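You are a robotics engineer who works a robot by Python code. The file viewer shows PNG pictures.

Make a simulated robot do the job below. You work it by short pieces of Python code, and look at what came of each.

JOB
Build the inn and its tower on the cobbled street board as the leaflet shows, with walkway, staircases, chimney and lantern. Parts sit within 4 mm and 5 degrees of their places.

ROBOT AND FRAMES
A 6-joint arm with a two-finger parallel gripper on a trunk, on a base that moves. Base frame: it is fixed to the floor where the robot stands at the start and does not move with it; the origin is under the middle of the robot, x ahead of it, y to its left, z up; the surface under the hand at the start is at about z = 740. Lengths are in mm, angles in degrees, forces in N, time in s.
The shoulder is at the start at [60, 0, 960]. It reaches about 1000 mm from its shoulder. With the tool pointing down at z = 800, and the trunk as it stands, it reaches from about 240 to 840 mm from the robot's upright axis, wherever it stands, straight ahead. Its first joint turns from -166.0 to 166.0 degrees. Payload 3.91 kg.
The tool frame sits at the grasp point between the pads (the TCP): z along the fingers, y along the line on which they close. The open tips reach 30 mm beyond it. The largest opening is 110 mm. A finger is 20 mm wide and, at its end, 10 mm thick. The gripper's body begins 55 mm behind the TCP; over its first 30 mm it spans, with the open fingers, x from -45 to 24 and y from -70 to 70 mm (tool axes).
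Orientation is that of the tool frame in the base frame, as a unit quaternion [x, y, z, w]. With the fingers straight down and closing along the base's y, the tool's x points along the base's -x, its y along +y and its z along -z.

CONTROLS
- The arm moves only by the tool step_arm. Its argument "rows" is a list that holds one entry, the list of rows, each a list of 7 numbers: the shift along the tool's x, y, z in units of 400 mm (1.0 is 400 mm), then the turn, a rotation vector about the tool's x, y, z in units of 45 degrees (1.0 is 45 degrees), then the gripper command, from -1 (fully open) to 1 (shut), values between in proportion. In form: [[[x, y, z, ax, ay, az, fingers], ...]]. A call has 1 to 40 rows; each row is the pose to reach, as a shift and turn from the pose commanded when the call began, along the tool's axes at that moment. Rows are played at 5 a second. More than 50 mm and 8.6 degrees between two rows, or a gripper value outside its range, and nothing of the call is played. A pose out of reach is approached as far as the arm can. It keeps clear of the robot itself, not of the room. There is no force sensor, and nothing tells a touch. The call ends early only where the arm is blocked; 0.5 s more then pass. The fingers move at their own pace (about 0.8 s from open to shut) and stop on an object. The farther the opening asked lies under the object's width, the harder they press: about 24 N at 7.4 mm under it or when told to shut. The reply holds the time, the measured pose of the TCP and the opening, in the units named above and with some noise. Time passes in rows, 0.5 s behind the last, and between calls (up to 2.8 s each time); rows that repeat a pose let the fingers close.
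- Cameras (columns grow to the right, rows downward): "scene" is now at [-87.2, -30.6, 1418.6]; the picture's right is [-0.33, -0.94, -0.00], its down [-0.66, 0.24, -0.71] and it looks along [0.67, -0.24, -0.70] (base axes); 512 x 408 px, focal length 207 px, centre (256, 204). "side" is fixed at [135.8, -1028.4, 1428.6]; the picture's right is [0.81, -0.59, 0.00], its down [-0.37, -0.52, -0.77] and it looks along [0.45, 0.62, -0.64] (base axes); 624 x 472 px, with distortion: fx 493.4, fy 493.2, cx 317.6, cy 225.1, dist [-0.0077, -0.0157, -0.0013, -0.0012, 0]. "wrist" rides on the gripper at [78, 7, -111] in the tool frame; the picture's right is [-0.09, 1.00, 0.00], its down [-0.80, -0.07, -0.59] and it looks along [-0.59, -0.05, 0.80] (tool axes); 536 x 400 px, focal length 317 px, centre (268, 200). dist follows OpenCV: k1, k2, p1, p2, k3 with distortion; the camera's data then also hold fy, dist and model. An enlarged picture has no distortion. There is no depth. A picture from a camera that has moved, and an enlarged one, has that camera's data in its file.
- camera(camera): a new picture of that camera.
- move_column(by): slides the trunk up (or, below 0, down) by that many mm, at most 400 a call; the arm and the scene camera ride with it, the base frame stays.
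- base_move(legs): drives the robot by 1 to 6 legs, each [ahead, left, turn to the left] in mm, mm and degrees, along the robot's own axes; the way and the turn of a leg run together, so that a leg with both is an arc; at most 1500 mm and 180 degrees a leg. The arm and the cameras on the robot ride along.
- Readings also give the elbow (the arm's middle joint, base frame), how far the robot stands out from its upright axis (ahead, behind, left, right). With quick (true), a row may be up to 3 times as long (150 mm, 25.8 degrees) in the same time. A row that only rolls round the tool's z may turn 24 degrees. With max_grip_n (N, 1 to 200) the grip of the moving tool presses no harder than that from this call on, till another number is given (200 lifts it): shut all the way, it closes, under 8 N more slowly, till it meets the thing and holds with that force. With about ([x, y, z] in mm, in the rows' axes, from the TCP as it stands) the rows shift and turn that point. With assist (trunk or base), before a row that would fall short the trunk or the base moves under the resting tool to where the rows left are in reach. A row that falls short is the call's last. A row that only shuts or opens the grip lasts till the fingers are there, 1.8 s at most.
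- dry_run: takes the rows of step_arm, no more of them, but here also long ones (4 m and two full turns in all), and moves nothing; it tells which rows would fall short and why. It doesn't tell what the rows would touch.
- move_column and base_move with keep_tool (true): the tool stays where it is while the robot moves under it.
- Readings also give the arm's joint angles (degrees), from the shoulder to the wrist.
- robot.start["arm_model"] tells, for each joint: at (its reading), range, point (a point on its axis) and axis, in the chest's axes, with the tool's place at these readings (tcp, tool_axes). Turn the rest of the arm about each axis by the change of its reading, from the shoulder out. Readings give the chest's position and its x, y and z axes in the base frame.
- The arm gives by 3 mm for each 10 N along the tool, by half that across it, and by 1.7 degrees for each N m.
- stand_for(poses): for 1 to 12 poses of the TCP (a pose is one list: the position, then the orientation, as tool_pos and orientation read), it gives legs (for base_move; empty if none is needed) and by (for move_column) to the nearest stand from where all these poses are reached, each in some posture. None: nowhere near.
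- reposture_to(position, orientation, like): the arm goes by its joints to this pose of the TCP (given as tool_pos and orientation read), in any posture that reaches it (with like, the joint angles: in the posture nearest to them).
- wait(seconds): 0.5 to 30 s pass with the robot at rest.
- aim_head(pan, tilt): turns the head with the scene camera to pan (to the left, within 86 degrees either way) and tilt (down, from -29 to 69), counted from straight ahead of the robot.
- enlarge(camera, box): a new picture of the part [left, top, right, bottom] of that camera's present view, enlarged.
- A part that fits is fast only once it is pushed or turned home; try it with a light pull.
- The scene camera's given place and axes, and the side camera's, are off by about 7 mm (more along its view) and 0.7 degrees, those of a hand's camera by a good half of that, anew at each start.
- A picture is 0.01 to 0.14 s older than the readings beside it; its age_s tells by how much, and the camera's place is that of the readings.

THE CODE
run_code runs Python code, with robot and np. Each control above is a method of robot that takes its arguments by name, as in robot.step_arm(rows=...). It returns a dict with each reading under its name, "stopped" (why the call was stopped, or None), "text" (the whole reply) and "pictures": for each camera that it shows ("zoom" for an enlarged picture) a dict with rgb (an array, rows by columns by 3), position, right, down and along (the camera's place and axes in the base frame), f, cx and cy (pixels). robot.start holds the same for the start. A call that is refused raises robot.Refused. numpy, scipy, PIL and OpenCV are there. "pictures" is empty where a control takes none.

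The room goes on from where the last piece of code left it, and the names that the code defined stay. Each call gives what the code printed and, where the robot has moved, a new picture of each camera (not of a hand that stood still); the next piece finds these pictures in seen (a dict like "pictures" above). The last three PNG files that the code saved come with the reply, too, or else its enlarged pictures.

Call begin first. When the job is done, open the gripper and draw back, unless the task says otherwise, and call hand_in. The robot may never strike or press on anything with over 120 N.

Request:
begin()

```text
The code runs in /workdir/runs/start0.
clock: 0.0
tool_pos: [326.0, -347.2, 1033.9]
orientation: [0.0, 1.0, 0.001, 0.0]
gripper_width: 110.1
joint angles: [44.0, 19.6, 0.0, 85.6, 0.0, 74.8, -44.0]
elbow: [130.9, -65.9, 1381.6]
trunk travel left (down, up): [-375.0, 165.0]
robot x, y, heading: [1.2, 1.0, -0.1]
stands out: [423.0, 280.0, 280.0, 418.0]
chest position: [-0.1, 0.1, 959.8]
chest axes: [[1.0, 0.0, -0.0003], [0.0, 1.0, 0.0009], [0.0003, -0.0009, 1.0]]
head pan, tilt: [-19.5, 44.7]
at 0 s; pictures: scene, wrist, side
```

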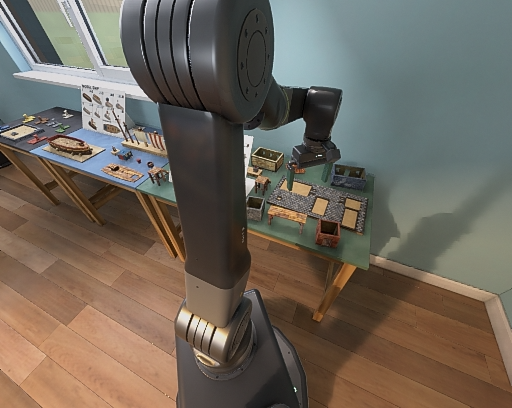

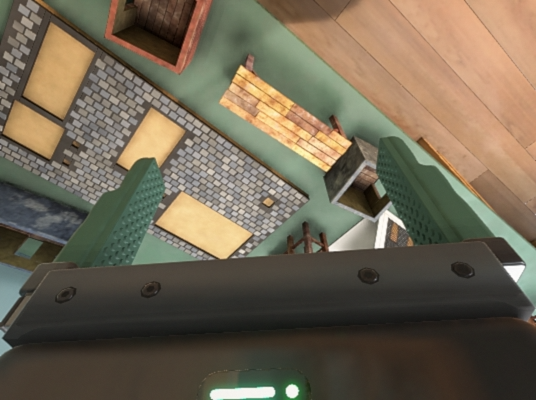

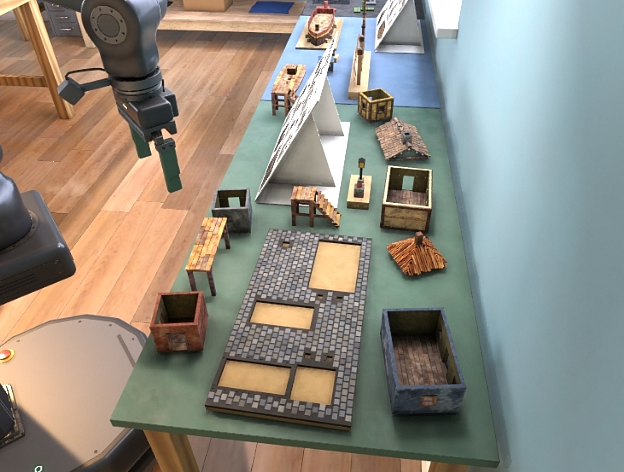

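```python
print(robot.start.keys())
for k,v in robot.start.items():
    if k not in ('pictures','text'): print(k, v)
for k,p in robot.start['pictures'].items():
    print(k, {a:b for a,b in p.items() if a!='rgb'})
r=robot.enlarge(camera='side', box=[140,160,480,440])
r=robot.enlarge(camera='side', box=[230,20,480,240])
r=robot.enlarge(camera='scene', box=[230,120,390,270])
```

```text
dict_keys(['stopped', 'text', 'clock', 'tool_pos', 'orientation', 'gripper_width', 'joint angles', 'elbow', 'trunk travel left (down, up)', 'robot x, y, heading', 'stands out', 'chest position', 'chest axes', 'head pan, tilt', 'pictures', 'arm_model'])
stopped None
clock 0.0
tool_pos [326.0, -347.2, 1033.9]
orientation [0.0, 1.0, 0.001, 0.0]
gripper_width 110.1
joint angles [44.0, 19.6, 0.0, 85.6, 0.0, 74.8, -44.0]
elbow [130.9, -65.9, 1381.6]
trunk travel left (down, up) [-375.0, 165.0]
robot x, y, heading [1.2, 1.0, -0.1]
stands out [423.0, 280.0, 280.0, 418.0]
chest position [-0.1, 0.1, 959.8]
chest axes [[1.0, 0.0, -0.0003], [0.0, 1.0, 0.0009], [0.0003, -0.0009, 1.0]]
head pan, tilt [-19.5, 44.7]
arm_model {'at': [44.03, 19.59, 0.0, 85.61, -0.01, 74.8, -44.04], 'range': [[-164.0, 164.0], [-84.0, 118.0], [0.0, 0.0], [2.0, 152.0], [-164.0, 164.0], [-115.0, 115.0], [-172.0, 172.0]], 'point': [[59.7, 0.7, -179.9], [59.7, 0.9, 0.1], [90.7, -29.0, 121.7], [129.3, -66.2, 422.1], [199.9, -134.4, 343.7], [324.5, -345.5, 279.8], [324.5, -345.6, 209.8]], 'axis': [[0.0003, -0.0009, -1.0], [0.6951, 0.7189, -0.0004], [0.0, 0.0, 0.0], [0.6951, 0.7189, -0.0004], [0.6939, -0.671, -0.2613], [0.6951, 0.7189, -0.0005], [0.0002, -0.001, -1.0]], 'slides': [False, False, False, False, False, False, False], 'tcp': [324.5, -345.7, 74.8], 'tool_axes': [[-1.0, -0.0001, -0.0002], [-0.0001, 1.0, -0.001], [0.0002,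 -0.001, -1.0]]}
scene {'position': array([ -87.2,  -30.6, 1418.6]), 'right': array([-3.344e-01, -9.424e-01, -8.000e-04]), 'down': array([-0.663 ,  0.2358, -0.7105]), 'along': array([ 0.6698, -0.2371, -0.7037]), 'f': 207.4, 'cx': 256.0, 'cy': 204.0, 'age_s': 0.049}
wrist {'position': array([ 245.9, -342. , 1143.7]), 'right': array([8.750e-02, 9.961e-01, 6.000e-04]), 'down': array([ 0.8015, -0.0707,  0.5937]), 'along': array([ 0.5914, -0.0516, -0.8047]), 'f': 317.2, 'cx': 268.0, 'cy': 200.0, 'age_s': 0.051}
side {'position': array([  135.8, -1028.4,  1428.6]), 'right': array([ 0.8099, -0.5866,  0.    ]), 'down': array([-0.3739, -0.5163, -0.7705]), 'along': array([ 0.4519,  0.624 , -0.6375]), 'f': 493.4, 'cx': 317.6, 'cy': 225.1, 'fy': 493.2, 'dist': array([-0.0077, -0.0157, -0.0013, -0.0012,  0.    ]), 'model': 'radial', 'age_s': 0.021}
at 0 s; pictures: 002_zoom.png, 003_zoom.png, 004_zoom.png
```

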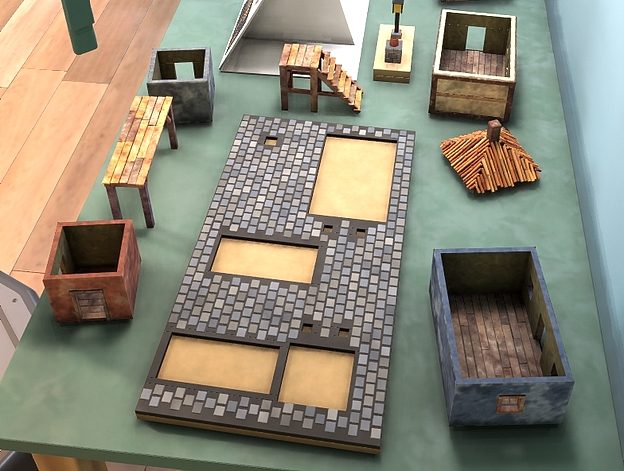

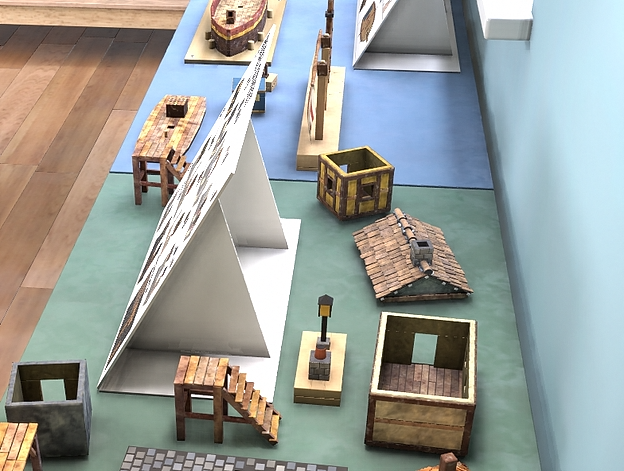

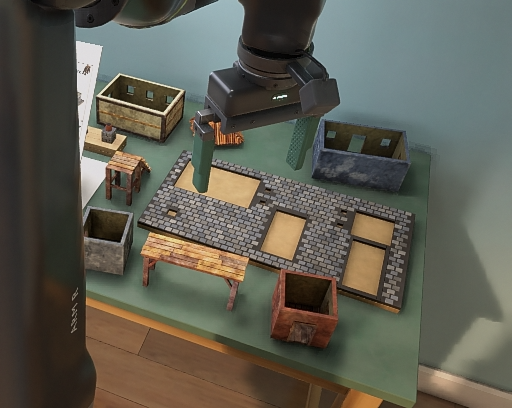

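```python
import cv2, json
from PIL import Image
from scipy.spatial.transform import Rotation as Rot, Slerp
np.set_printoptions(precision=1, suppress=True, linewidth=160)
def ray(p,u,v):
    if 'dist' in p and p.get('dist') is not None and np.any(p['dist']):
        K=np.array([[p['f'],0,p['cx']],[0,p.get('fy',p['f']),p['cy']],[0,0,1]])
        x,y=cv2.undistortPoints(np.array([[[u,v]]],float),K,np.array(p['dist']))[0,0]
    else:
        x=(u-p['cx'])/p['f']; y=(v-p['cy'])/p.get('fy',p['f'])
    d=np.array(p['along'])+x*np.array(p['right'])+y*np.array(p['down'])
    return d/np.linalg.norm(d)
def bp(p,u,v,z=740):
    d=ray(p,u,v); o=np.array(p['position']); return o+d*(z-o[2])/d[2]
def proj(p,X):
    X=np.atleast_2d(np.array(X,float))-np.array(p['position'])
    x=X@p['right']/(X@p['along']); y=X@p['down']/(X@p['along'])
    if 'dist' in p and p.get('dist') is not None:
        k1,k2,p1,p2,k3=p['dist']; r2=x*x+y*y; s=1+k1*r2+k2*r2*r2+k3*r2**3
        x,y=x*s+2*p1*x*y+p2*(r2+2*x*x), y*s+p1*(r2+2*y*y)+2*p2*x*y
    return np.c_[p['cx']+p['f']*x,p['cy']+p.get('fy',p['f'])*y]
S=robot.start['pictures']['side']
for n,(u,v) in dict(tabNL=(111,421),tabNR=(497,460),tabFL=(262,100),tabFR=(440,108),bNL=(206,406),bNR=(351,424),bFL=(269,229),bFR=(371,238),leafA=(256,201),leafB=(338,208),leafC=(349,122)).items():
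    print(n,bp(S,u,v))
print(robot.start['text'])
```

```text
tabNL [ 108.3 -544.5  740. ]
tabNR [ 524.9 -918.3  740. ]
tabFL [845.1 250.  740. ]
tabFR [1260. -118.  740.]
bNL [ 233.7 -604.5  740. ]
bNR [ 393.8 -756.3  740. ]
bFL [ 530.8 -303.3  740. ]
bFR [ 690.5 -455.7  740. ]
leafA [ 559.5 -199.1  740. ]
leafB [ 697.6 -332.1  740. ]
leafC [976.4 -24.7 740. ]
clock: 0.0
tool_pos: [326.0, -347.2, 1033.9]
orientation: [0.0, 1.0, 0.001, 0.0]
gripper_width: 110.1
joint angles: [44.0, 19.6, 0.0, 85.6, 0.0, 74.8, -44.0]
elbow: [130.9, -65.9, 1381.6]
trunk travel left (down, up): [-375.0, 165.0]
robot x, y, heading: [1.2, 1.0, -0.1]
stands out: [423.0, 280.0, 280.0, 418.0]
chest position: [-0.1, 0.1, 959.8]
chest axes: [[1.0, 0.0, -0.0003], [0.0, 1.0, 0.0009], [0.0003, -0.0009, 1.0]]
head pan, tilt: [-19.5, 44.7]
at 0 s; pictures: none, as the robot has not moved
```

```python
TH=np.radians(-43.0)
RT=Rot.from_euler('z',TH).as_matrix()   # table frame -> base ; X=depth, Y=left
def T2B(p): return RT@np.array(p,float)
def B2T(p): return RT.T@np.array(p,float)
R_DOWN=np.array([[-1,0,0],[0,1,0],[0,0,-1.]])
def ori(yaw=0,pitch=0,roll=0):
    # yaw in table frame; pitch>0 tilts the fingers forward (away from camera side)
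    return RT@Rot.from_euler('z',yaw,degrees=True).as_matrix()@Rot.from_euler('y',-pitch,degrees=True).as_matrix()@Rot.from_euler('x',roll,degrees=True).as_matrix()@R_DOWN
st={'p':np.array(robot.start['tool_pos']),'R':Rot.from_quat(robot.start['orientation']).as_matrix(),'g':-1.0,'last':robot.start}
def meas(r=None):
    r=r or st['last']
    return np.array(r['tool_pos']),Rot.from_quat(r['orientation']).as_matrix()
def show(r=None):
    r=r or st['last']; p,R=meas(r)
    e=Rot.from_matrix(R@st['R'].T).as_rotvec(degrees=True)
    print('t=%.0f'%r['clock'],'T',B2T(p),'err',B2T(p-st['p']),'rerr',np.round(B2T(e),2).tolist(),'w',r['gripper_width'],'J',r['joint angles'],'stop',r['stopped'])
def g_of(w): return float(np.clip(1-2*w/110.,-1,1))
def mkrows(way,step=30,astep=7):
    p0,R0=st['p'],st['R']; rows=[]; pa,Ra=p0,R0; poses=[]
    for (p,R,g) in way:
        ang=np.degrees(Rot.from_matrix(Ra.T@R).magnitude())
        n=max(1,int(np.ceil(max(np.linalg.norm(p-pa)/step,ang/astep))))
        rv=Rot.from_matrix(Ra.T@R).as_rotvec()
        for i in range(1,n+1):
            s=i/n; pi=pa+(p-pa)*s; Ri=Ra@Rot.from_rotvec(rv*s).as_matrix()
            poses.append((pi,Ri,g))
        pa,Ra=p,R
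    return poses
def torows(poses):
    p0,R0=st['p'],st['R']
    return [list(map(float,np.r_[R0.T@(p-p0)/400,Rot.from_matrix(R0.T@R).as_rotvec(degrees=True)/45,g])) for p,R,g in poses]
def play(poses,**kw):
    r=None
    while poses:
        ch,poses=poses[:40],poses[40:]
        r=robot.step_arm(rows=[torows(ch)],**kw); st['last']=r
        st['p'],st['R'],st['g']=ch[-1]
        pm,Rm=meas(r)
        if r['stopped'] or np.linalg.norm(pm-st['p'])>15:
            print('!! STOP',r['stopped'],r['text']); st['p'],st['R']=pm,Rm
            raise RuntimeError('move fell short')
    return r
def go(pT=None,R=None,g=None,step=30,astep=7,hold=0,quiet=False,**kw):
    p=st['p'] if pT is None else T2B(pT); R=st['R'] if R is None else R; g=st['g'] if g is None else g
    poses=mkrows([(p,R,g)],step,astep); poses+= [poses[-1]]*hold
    r=play(poses,**kw)
    if not quiet: show(r)
    return r
def dry(pT,R):
    r=robot.dry_run(rows=[torows(mkrows([(T2B(pT),R,st['g'])],45,8))[:40]]); return r['text']
print(B2T(st['p']))
for n,(u,v) in dict(leafA=(256,201),leafB=(338,208),leafC=(349,122)).items(): print(n,B2T(bp(S,u,v)))
print(dry([430,370,1050],ori(0,25)))
```

```text
[ 475.2  -31.6 1033.9]
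leafA [545.  235.9 740. ]
leafB [736.7 232.9 740. ]
leafC [730.9 647.8 740. ]
every row is in reach
at 0 s; pictures: scene, wrist, side
```

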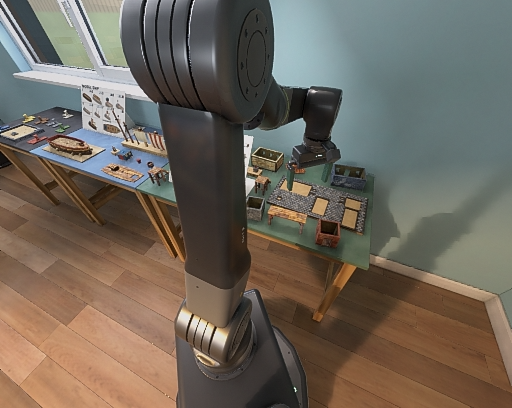

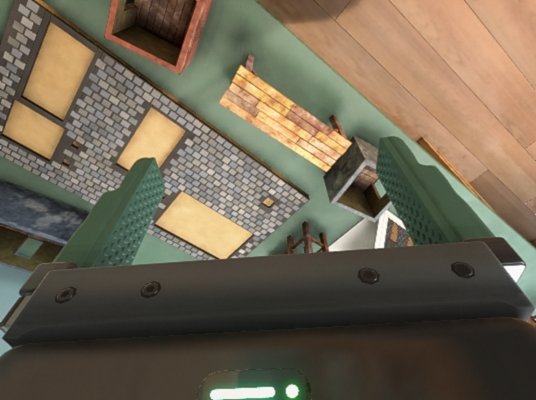

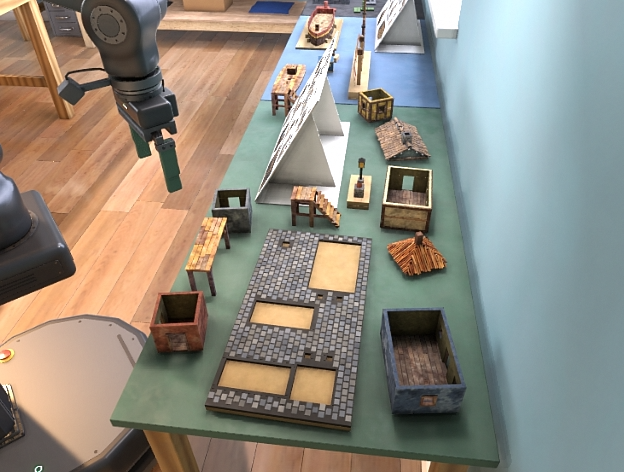

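```python
print(dry([400,435,1040],ori(0,40)))
go([430,100,1080],ori(0,10))
go([400,435,1040],ori(0,40))
```

```text
every row is in reach
t=2 T [ 429.4  100.3 1080.5] err [-0.6  0.3  0.5] rerr [-0.12, -0.03, 0.01] w 110.1 J [22.8, 7.0, 0.0, 93.4, -3.8, 70.1, 21.1] stop None
t=6 T [ 399.3  435.8 1036.8] err [-0.7  0.8 -3.2] rerr [-0.05, -0.01, -0.1] w 110.1 J [-23.1, 24.9, 0.0, 94.0, -47.2, 53.3, 92.9] stop None
at 5 s; pictures: scene, wrist, side
```

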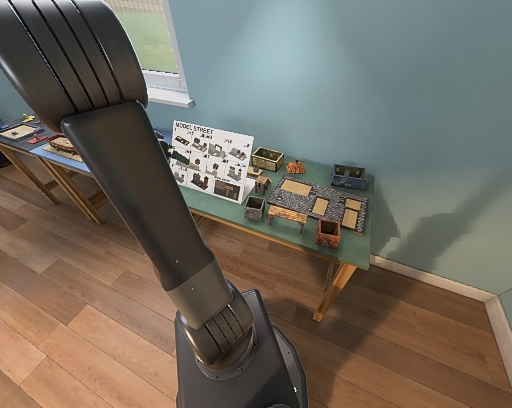

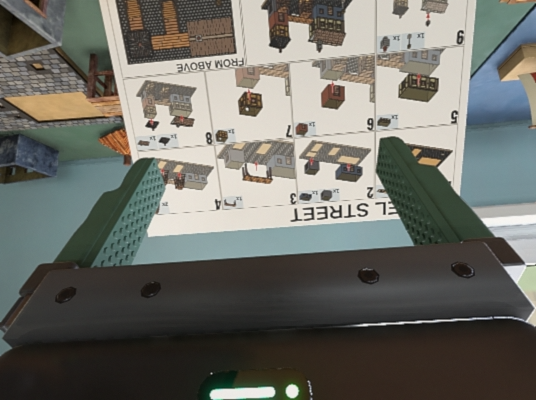

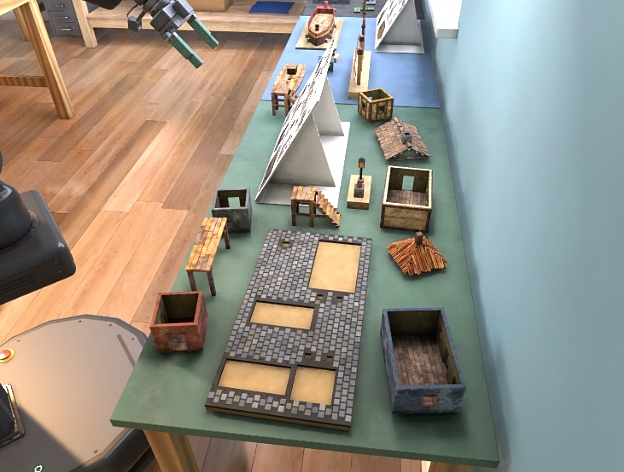

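```python
def zoom(cam,box):
    r=robot.enlarge(camera=cam,box=[int(b) for b in box]); return r['pictures']['zoom']
def save(img,name,rot=False,scale=1):
    im=Image.fromarray(np.ascontiguousarray(img[::-1,::-1] if rot else img))
    if scale!=1: im=im.resize((int(im.width*scale),int(im.height*scale)),Image.LANCZOS)
    im.save(name)
z=zoom('wrist',[100,0,234,100]); print({a:b for a,b in z.items() if a!='rgb'}, z['rgb'].shape)
def mosaic(cam,box,k=4,base=None):
    # stitch enlarged tiles to a picture with k times the focal length
    W,H={'wrist':(536,400),'side':(624,472),'scene':(512,408)}[cam]
    base=base or robot.camera(camera=cam)['pictures'][cam]
    l,t,r_,b=box; tw,th=W/k,H/k
    nx=int(np.ceil((r_-l-4)/(tw-4))); ny=int(np.ceil((b-t-4)/(th-4)))
    P=dict(position=base['position'],right=base['right'],down=base['down'],along=base['along'],f=base['f']*k,cx=(base['cx']-l)*k,cy=(base['cy']-t)*k)
    ow,oh=int((r_-l)*k),int((b-t)*k); out=np.zeros((oh,ow,3),np.uint8)
    K=np.array([[P['f'],0,P['cx']],[0,P['f'],P['cy']],[0,0,1]]); Rb=np.array([P['right'],P['down'],P['along']])
    for x in np.linspace(l,max(l,r_-tw),max(nx,1)):
        for y in np.linspace(t,max(t,b-th),max(ny,1)):
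            x=min(x,W-tw); y=min(y,H-th)
            z=zoom(cam,[round(x),round(y),round(x+tw),round(y+th)])
            Kz=np.array([[z['f'],0,z['cx']],[0,z['f'],z['cy']],[0,0,1]]); Rz=np.array([z['right'],z['down'],z['along']])
            Hm=K@Rb@Rz.T@np.linalg.inv(Kz)
            w=cv2.warpPerspective(z['rgb'],Hm,(ow,oh),flags=cv2.INTER_CUBIC,borderMode=cv2.BORDER_REPLICATE); m=cv2.warpPerspective(np.ones(z['rgb'].shape[:2],np.uint8),Hm,(ow,oh),flags=cv2.INTER_NEAREST)
            out[m>0]=w[m>0]
    P['rgb']=out; return P
M=mosaic('wrist',[90,0,490,240],4)
save(M['rgb'],'leaf1.png',True)
```

```text
{'position': array([ 495.4,  140.8, 1072.4]), 'right': array([0.7, 0.7, 0.1]), 'down': array([ 0.1, -0.2,  1. ]), 'along': array([ 0.7, -0.7, -0.2]), 'f': 1268.9, 'cx': 672.0, 'cy': 800.0, 'age_s': 0.033} (400, 536, 3)
at 5 s; pictures: leaf1.png
```

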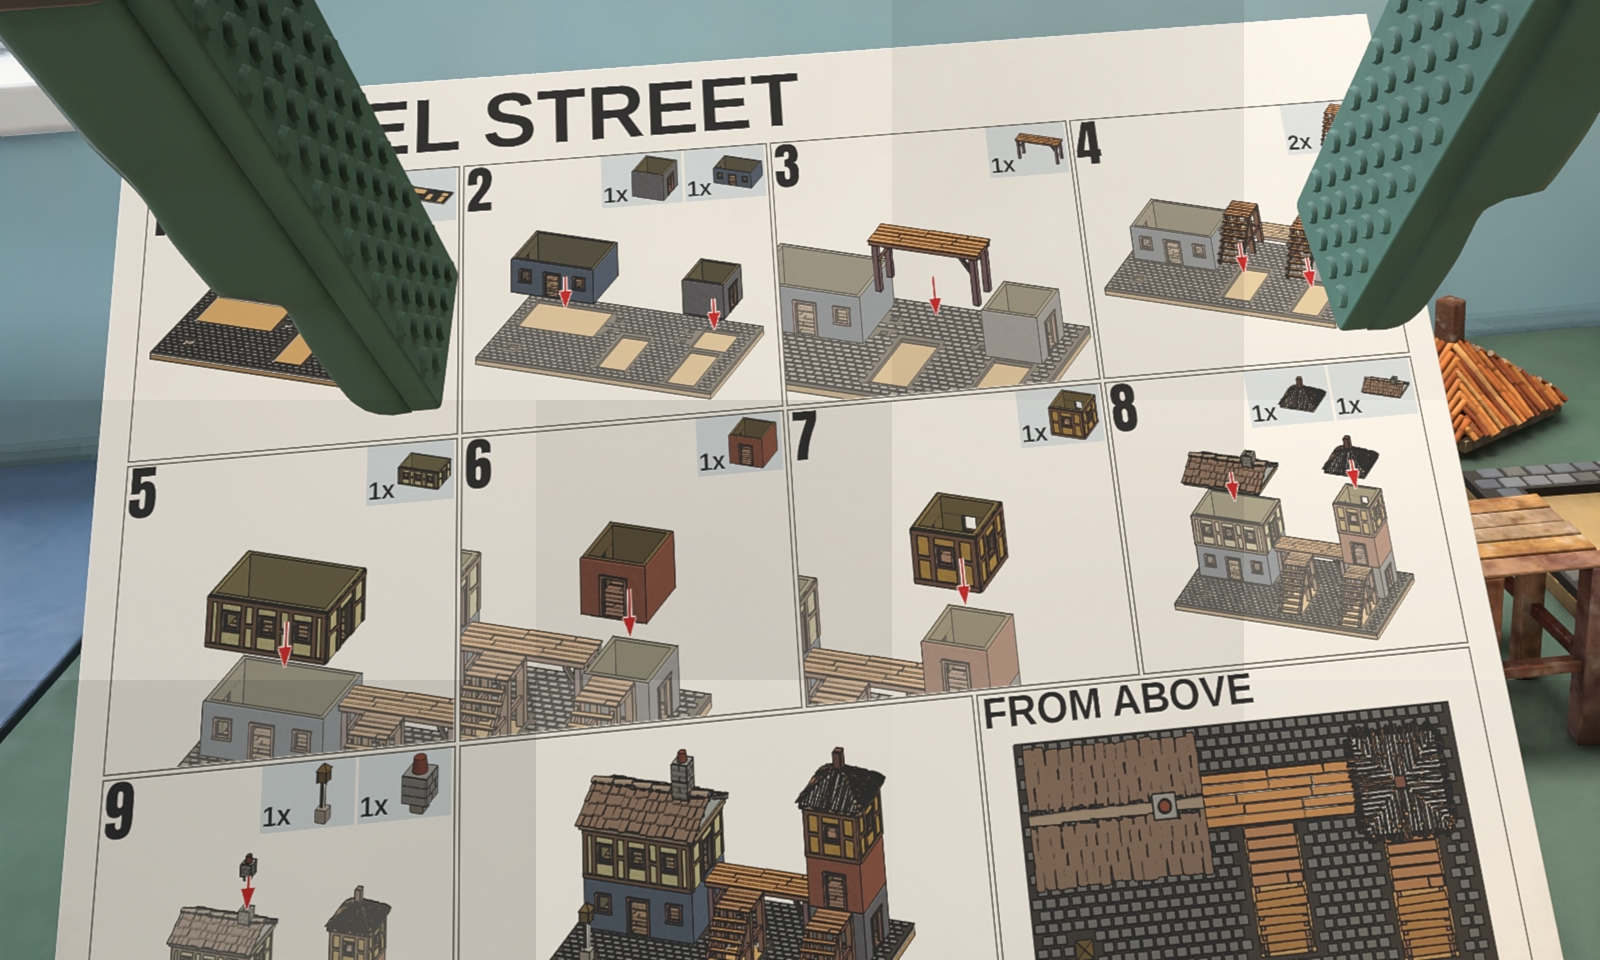

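```python
go([415,435,965],ori(0,37))
M2=mosaic('wrist',[70,0,500,200],5)
save(M2['rgb'],'leaf2.png',True)
go([415,435,1085],ori(0,54))
M3=mosaic('wrist',[70,0,500,200],5)
save(M3['rgb'],'leaf3.png',True)
```

```text
t=6 T [413.5 433.  964.4] err [-1.5 -2.  -0.6] rerr [0.02, -0.02, -0.33] w 110.1 J [-20.1, 31.2, 0.0, 97.5, -49.8, 44.8, 97.9] stop None
t=8 T [ 411.2  433.4 1085.7] err [-3.8 -1.6  0.7] rerr [-0.07, 0.07, 0.2] w 110.1 J [-23.2, 22.9, 0.0, 96.5, -64.6, 54.9, 103.3] stop None
at 8 s; pictures: scene, wrist, side
```

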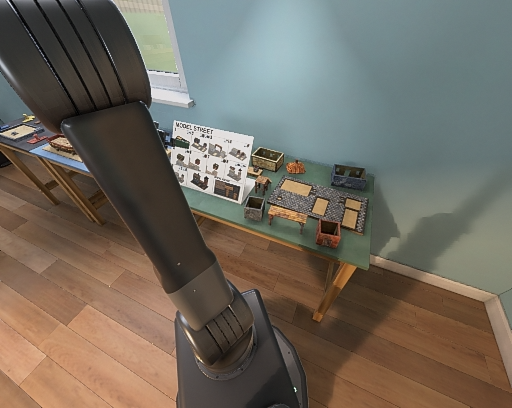

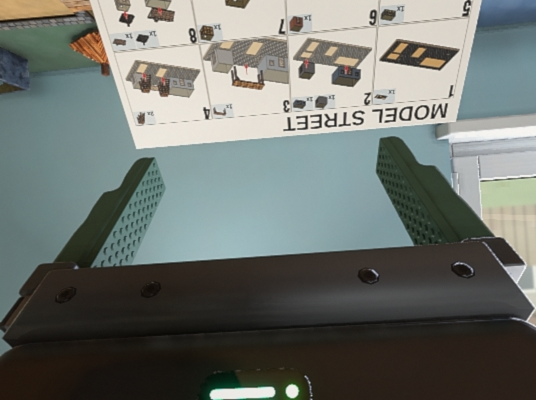

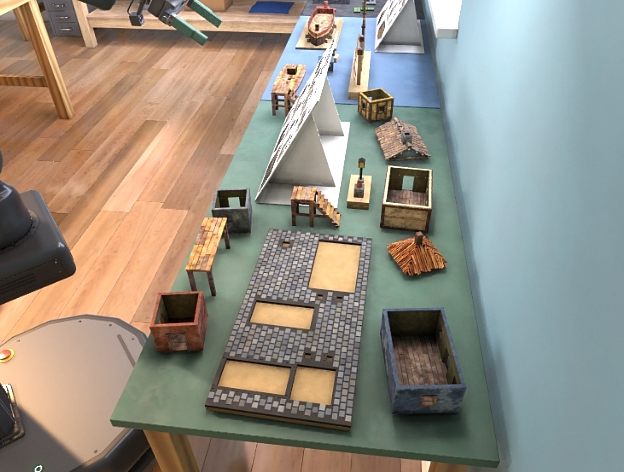

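View /workdir/runs/start0/leaf2.png

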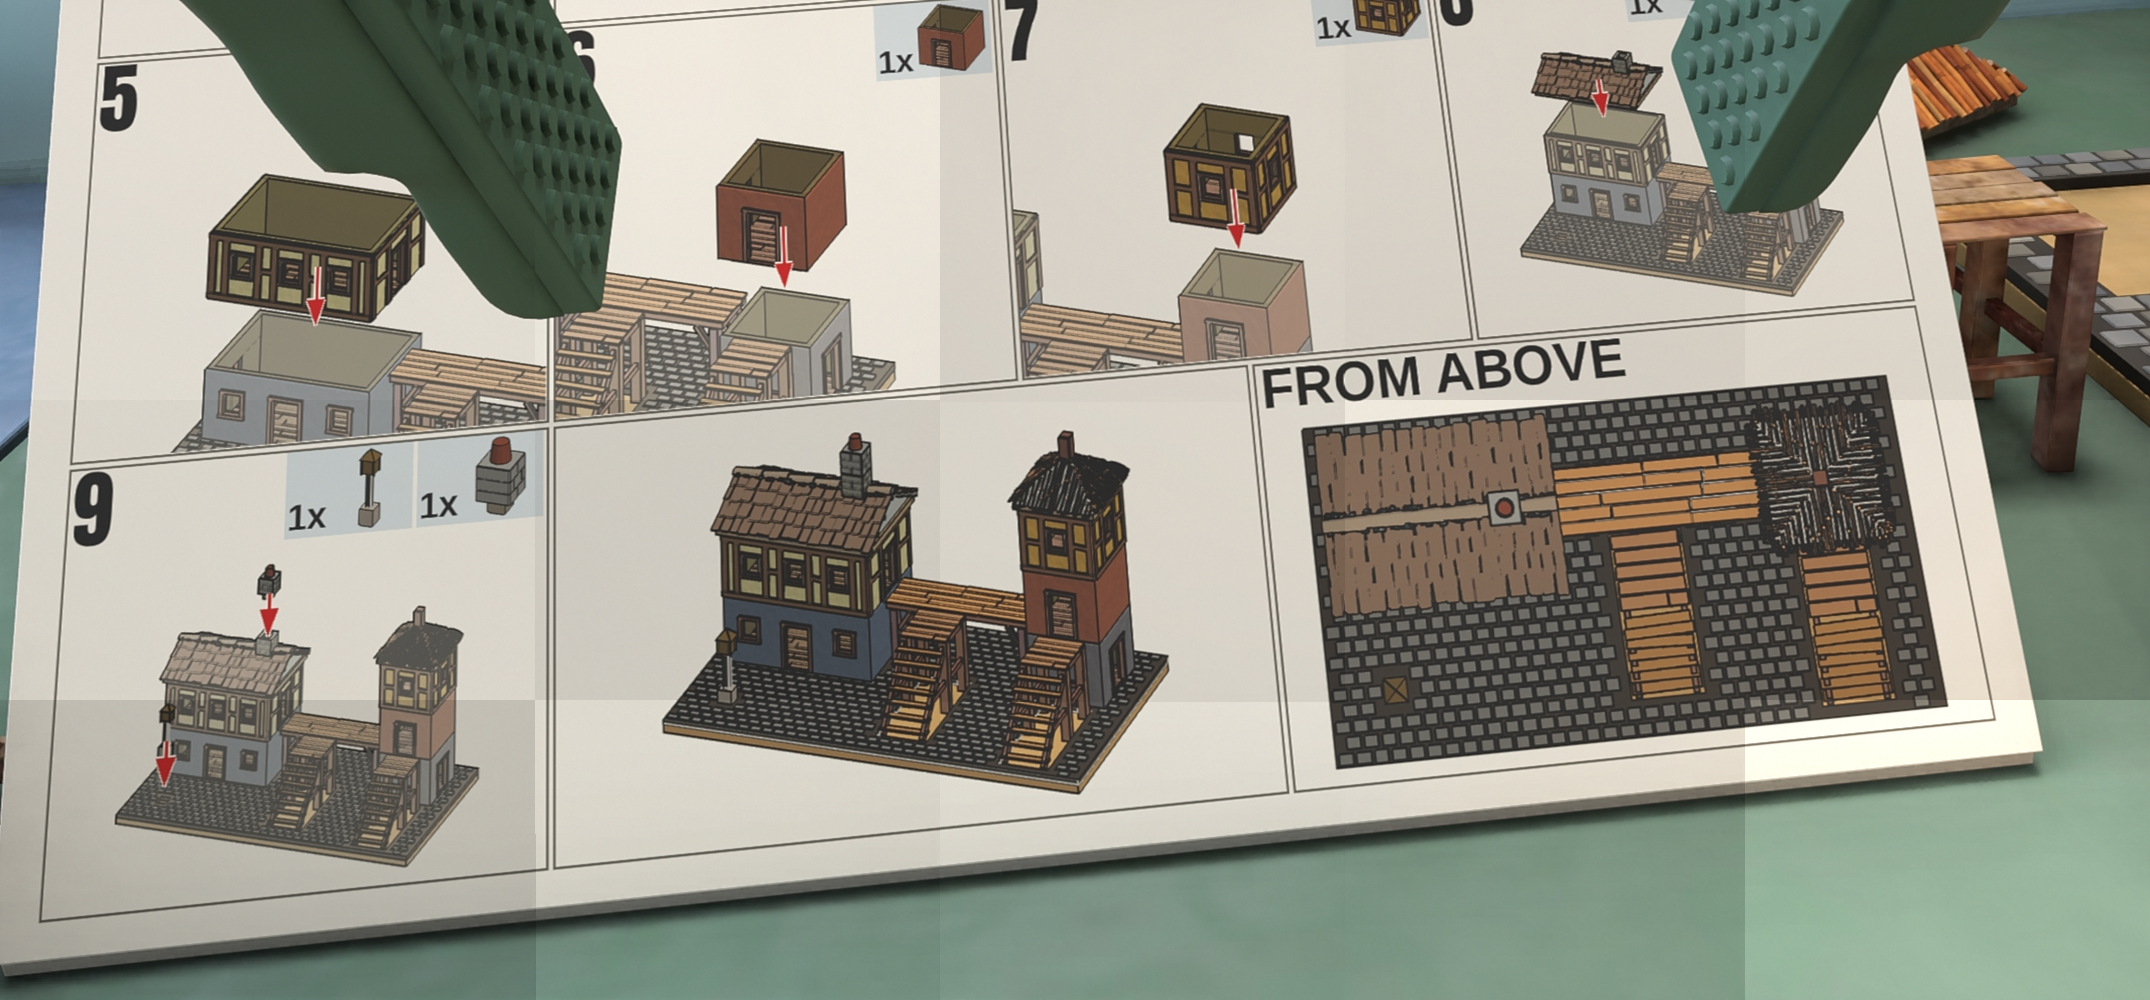

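View /workdir/runs/start0/leaf3.png

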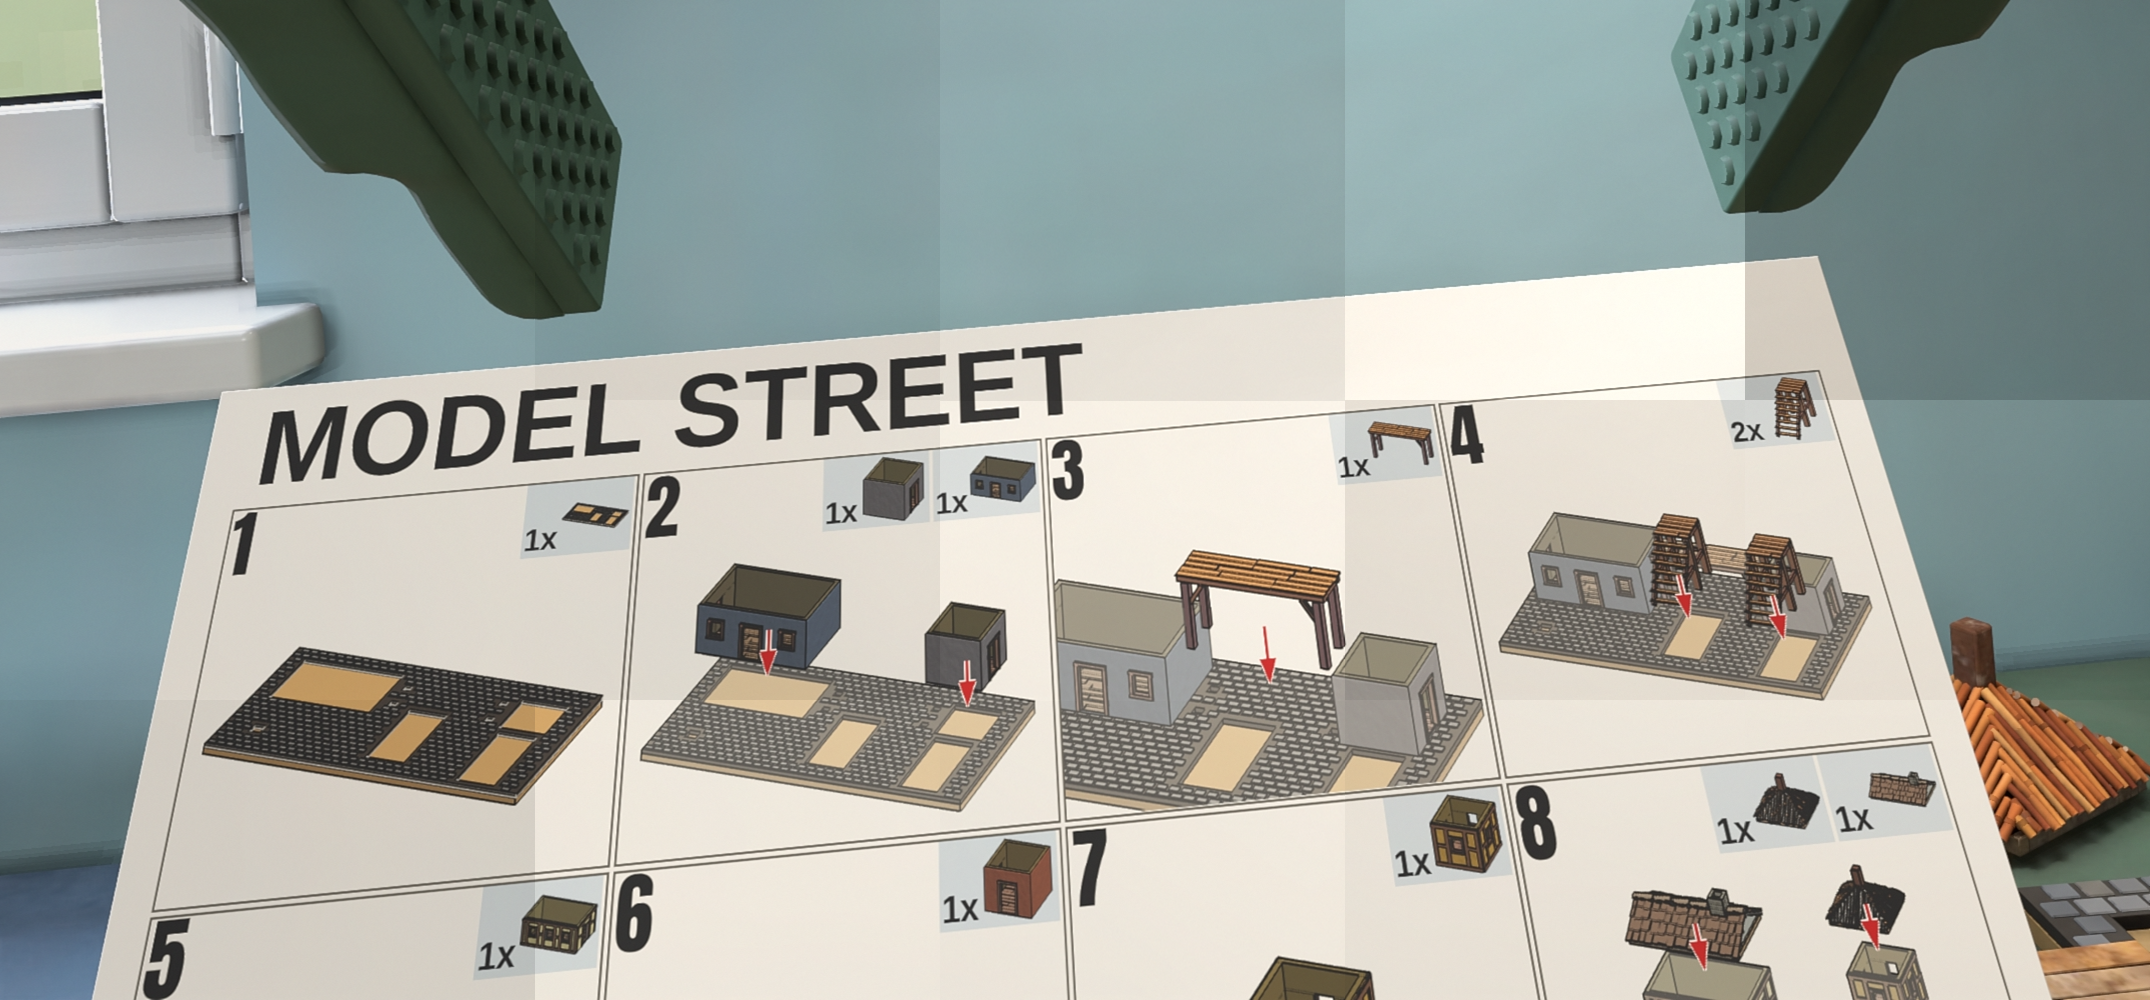

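```python
def sync():
    st['p'],st['R']=meas()
sync()
go([470,470,985],ori(0,50))
Ma=mosaic('wrist',[100,0,500,150],5)
save(Ma['rgb'],'leaf4.png',True)
```

```text
t=9 T [474.  471.2 983.9] err [ 4.   1.2 -1.1] rerr [0.17, -0.36, -0.36] w 110.1 J [-17.4, 37.2, 0.0, 91.7, -68.9, 46.1, 109.7] stop None
at 9 s; pictures: scene, wrist, side, leaf4.png
```

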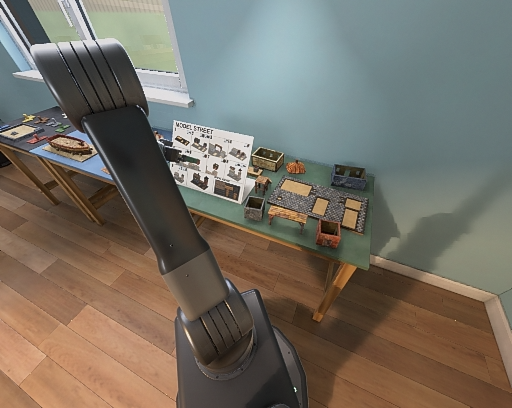

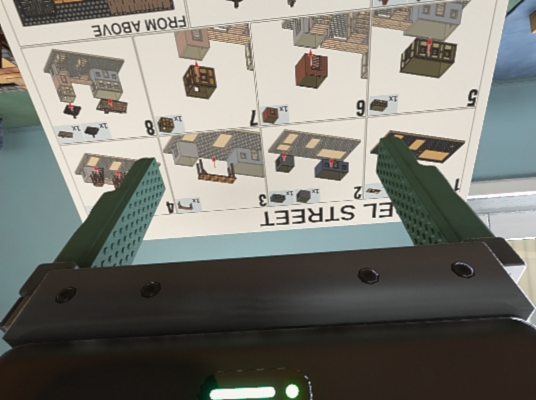

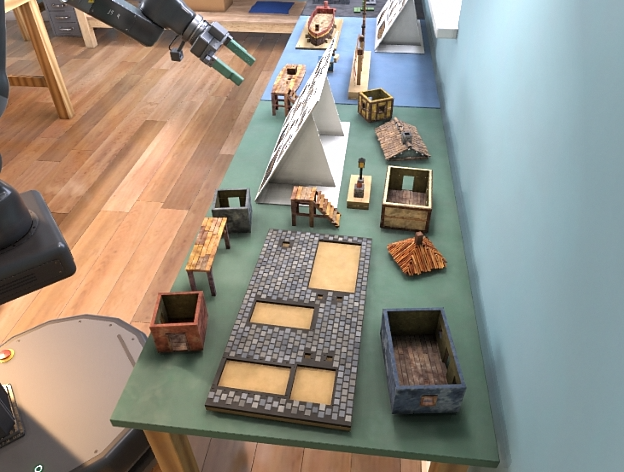

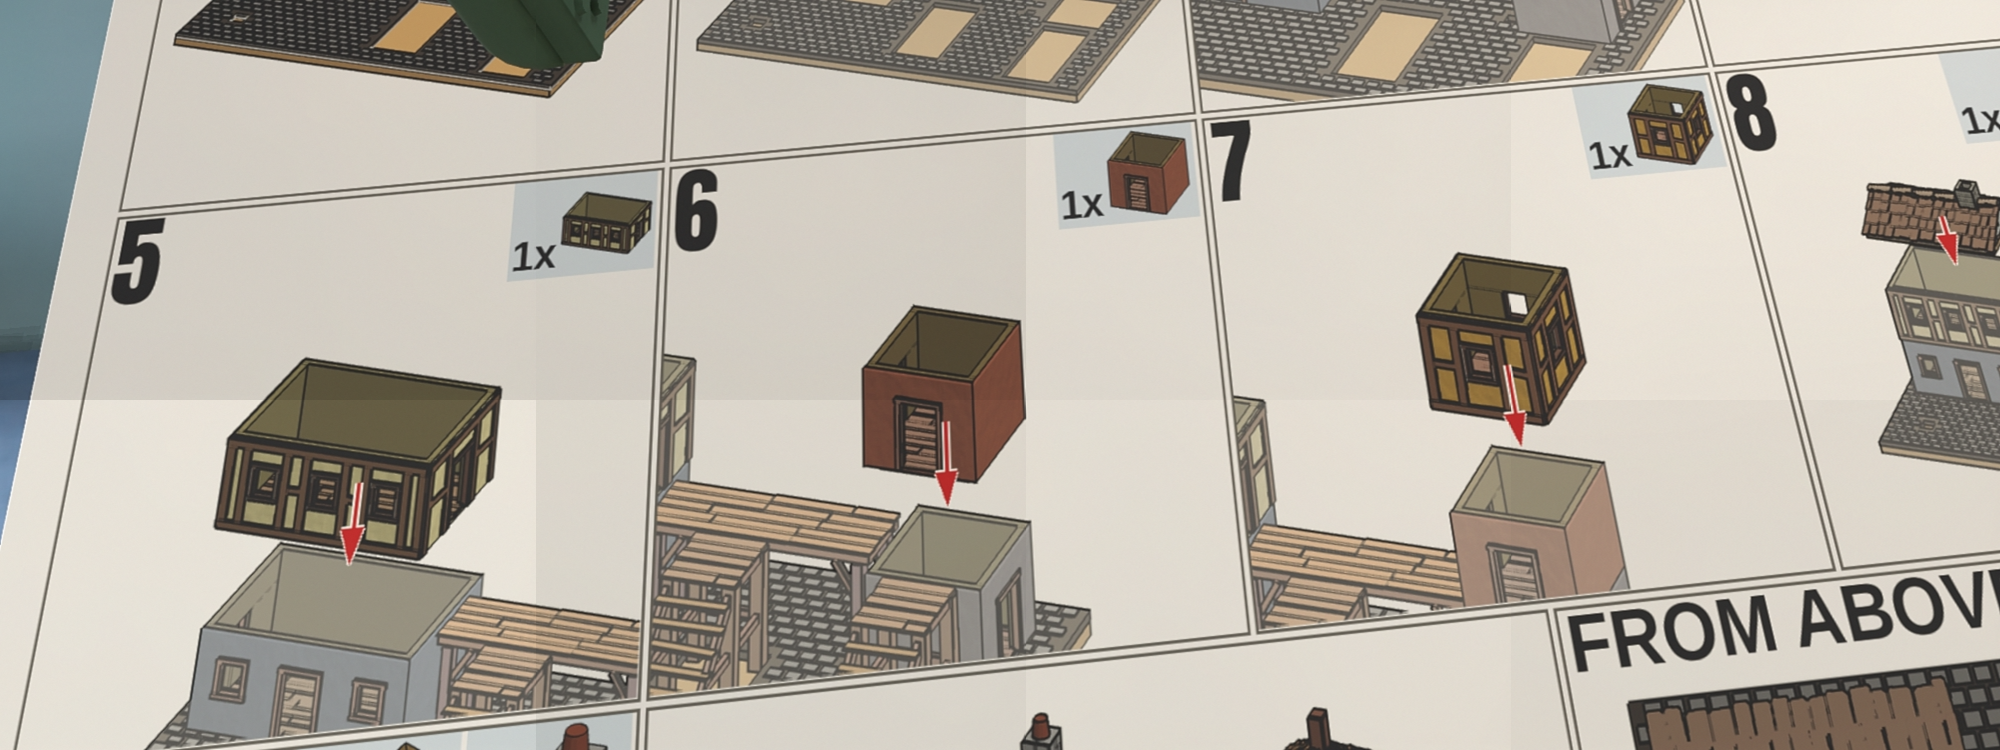

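```python
for i in range(10):
    r=robot.wait(seconds=0.5); p,R=meas(r)
    print(r['clock'],B2T(p),np.round(B2T(Rot.from_matrix(R@st['R'].T).as_rotvec(degrees=True)),2).tolist(),r['joint angles'],r['chest position'],r['robot x, y, heading'],r['gripper_width'])
print(r['text'])
for i in range(4):
    r=robot.camera(camera='wrist'); print(r['text'][:300]); P=r['pictures']['wrist']; print(P['position'].tolist(),P['along'].tolist())
```

```text
9.9 [473.9 471.2 984. ] [0.17, -0.36, -0.36] [-17.4, 37.2, 0.0, 91.7, -68.9, 46.0, 109.7] [1.0, 0.5, 959.8] [1.2, 1.0, -0.1] 110.1
10.4 [473.9 471.2 984. ] [0.17, -0.36, -0.36] [-17.4, 37.1, 0.0, 91.7, -68.9, 46.0, 109.7] [1.0, 0.5, 959.8] [1.2, 1.0, -0.1] 110.1
10.9 [473.9 471.2 984. ] [0.17, -0.36, -0.36] [-17.4, 37.1, 0.0, 91.7, -68.9, 46.0, 109.7] [1.0, 0.5, 959.8] [1.2, 1.0, -0.1] 110.1
11.4 [473.9 471.2 984. ] [0.17, -0.36, -0.36] [-17.4, 37.1, 0.0, 91.7, -68.9, 46.0, 109.7] [1.0, 0.5, 959.8] [1.2, 1.0, -0.1] 110.1
11.9 [473.9 471.2 984. ] [0.17, -0.36, -0.36] [-17.4, 37.1, 0.0, 91.7, -68.9, 46.0, 109.7] [1.0, 0.5, 959.8] [1.2, 1.0, -0.1] 110.1
12.4 [473.9 471.2 984. ] [0.17, -0.36, -0.36] [-17.4, 37.1, 0.0, 91.7, -68.9, 46.0, 109.7] [1.0, 0.5, 959.8] [1.2, 1.0, -0.1] 110.1
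12.9 [473.9 471.2 984. ] [0.17, -0.36, -0.36] [-17.4, 37.1, 0.0, 91.7, -68.9, 46.0, 109.7] [1.0, 0.5, 959.8] [1.2, 1.0, -0.1] 110.1
13.4 [473.9 471.2 984. ] [0.17, -0.36, -0.36] [-17.4, 37.1, 0.0, 91.7, -68.9, 46.0, 109.7] [1.0, 0.5, 959.8] [1.2, 1.0, -0.1] 110.1
13.9 [473.9 471.2 984. ] [0.17, -0.36, -0.36] [-17.4, 37.1, 0.0, 91.7, -68.9, 46.0, 109.7] [1.0, 0.5, 959.8] [1.2, 1.0, -0.1] 110.1
14.5 [473.9 471.2 984. ] [0.17, -0.36, -0.36] [-17.4, 37.1, 0.0, 91.7, -68.9, 46.0, 109.7] [1.0, 0.5, 959.8] [1.2, 1.0, -0.1] 110.1
clock: 14.5
tool_pos: [668.0, 21.4, 984.0]
orientation: [0.335, 0.841, -0.156, 0.396]
gripper_width: 110.1
joint angles: [-17.4, 37.1, 0.0, 91.7, -68.9, 46.0, 109.7]
elbow: [267.9, 65.8, 1335.4]
trunk travel left (down, up): [-375.0, 165.0]
robot x, y, heading: [1.2, 1.0, -0.1]
stands out: [733.0, 280.0, 280.0, 280.0]
chest position: [1.0, 0.5, 959.8]
chest axes: [[1.0, 0.0, -0.0012], [0.0, 1.0, -0.0004], [0.0012, 0.0004, 1.0]]
head pan, tilt: [-19.5, 44.7]
taken
[572.3, 119.0, 993.9] [0.6891, -0.7224, -0.0574]
taken
[572.3, 119.0, 993.9] [0.6891, -0.7224, -0.0574]
taken
[572.3, 119.0, 993.9] [0.6891, -0.7224, -0.0574]
taken
[572.3, 119.0, 993.9] [0.6891, -0.7224, -0.0574]
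at 14 s; pictures: scene, wrist, side
```

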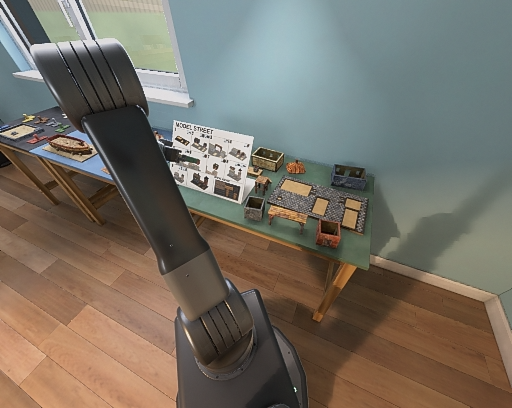

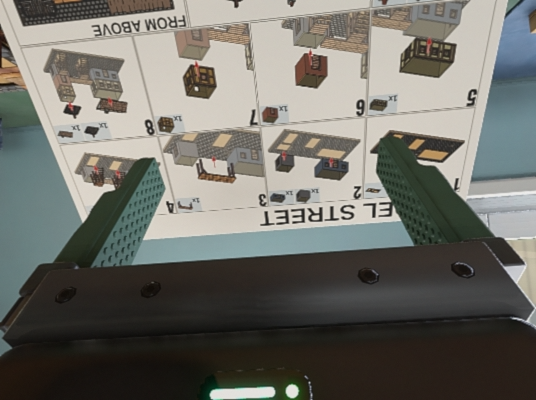

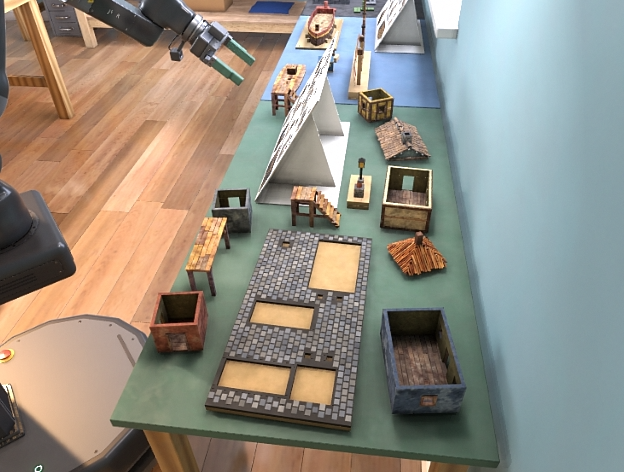

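```python
go([420,400,1090],ori(0,25))
go([500,0,1090],ori(0,0))
z=zoom('side',[0,150,300,472])
```

```text
t=16 T [ 422.2  401.2 1088.9] err [ 2.2  1.2 -1.1] rerr [-0.02, 0.17, 0.0] w 110.1 J [-15.5, 21.8, 0.0, 81.0, -23.3, 65.5, 66.2] stop None
t=20 T [ 500.9   -0.3 1089.1] err [ 0.9 -0.3 -0.9] rerr [-0.04, 0.11, -0.18] w 110.1 J [39.8, 19.9, 0.0, 75.7, 0.0, 84.3, 3.3] stop None
at 20 s; pictures: scene, wrist, side, 088_zoom.png
```

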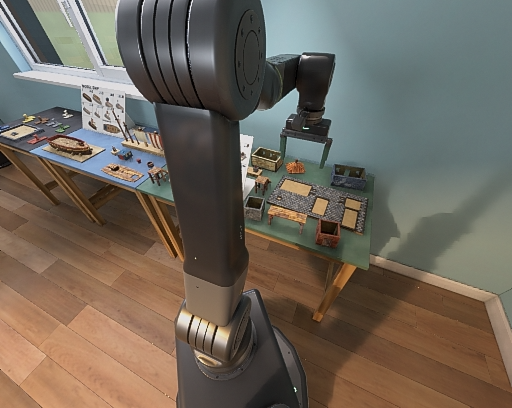

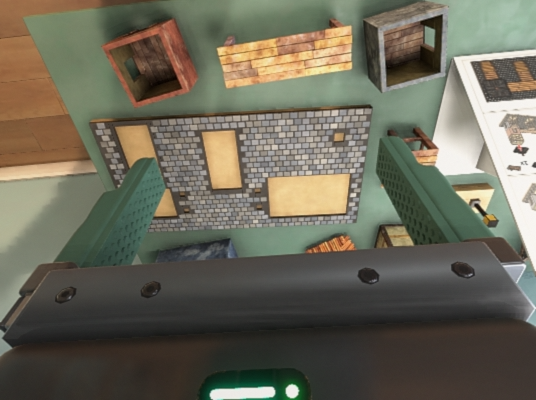

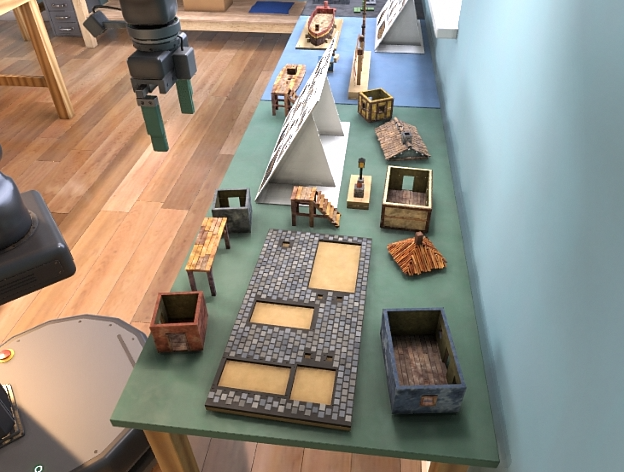

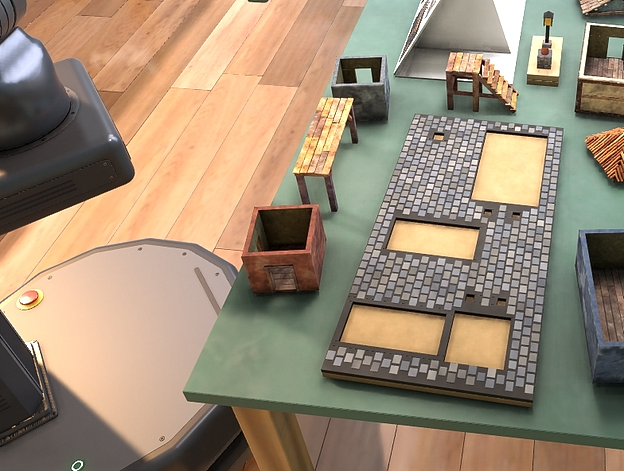

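```python
d=T2B([130,-20,0])
r0=st['last']
r=robot.base_move(legs=[[float(d[0]),float(d[1]),0]]); st['last']=r
print(r['text']); sync(); show()
```

```text
clock: 21.5
tool_pos: [447.9, -446.6, 1090.7]
orientation: [0.368, 0.93, 0.0, -0.001]
gripper_width: 110.1
joint angles: [39.8, 19.9, 0.0, 75.8, 0.0, 84.2, 3.3]
elbow: [216.2, -166.7, 1378.8]
trunk travel left (down, up): [-375.0, 165.0]
robot x, y, heading: [80.0, -108.2, -0.1]
stands out: [457.0, 280.0, 280.0, 400.0]
chest position: [81.7, -106.2, 959.8]
chest axes: [[1.0, 0.0, -0.0005], [0.0, 1.0, 0.001], [0.0005, -0.001, 1.0]]
head pan, tilt: [-19.5, 44.7]
t=22 T [ 632.2  -21.2 1090.7] err [0. 0. 0.] rerr [0.0, 0.0, 0.0] w 110.1 J [39.8, 19.9, 0.0, 75.8, 0.0, 84.2, 3.3] stop None
at 21 s; pictures: scene, wrist, side
```

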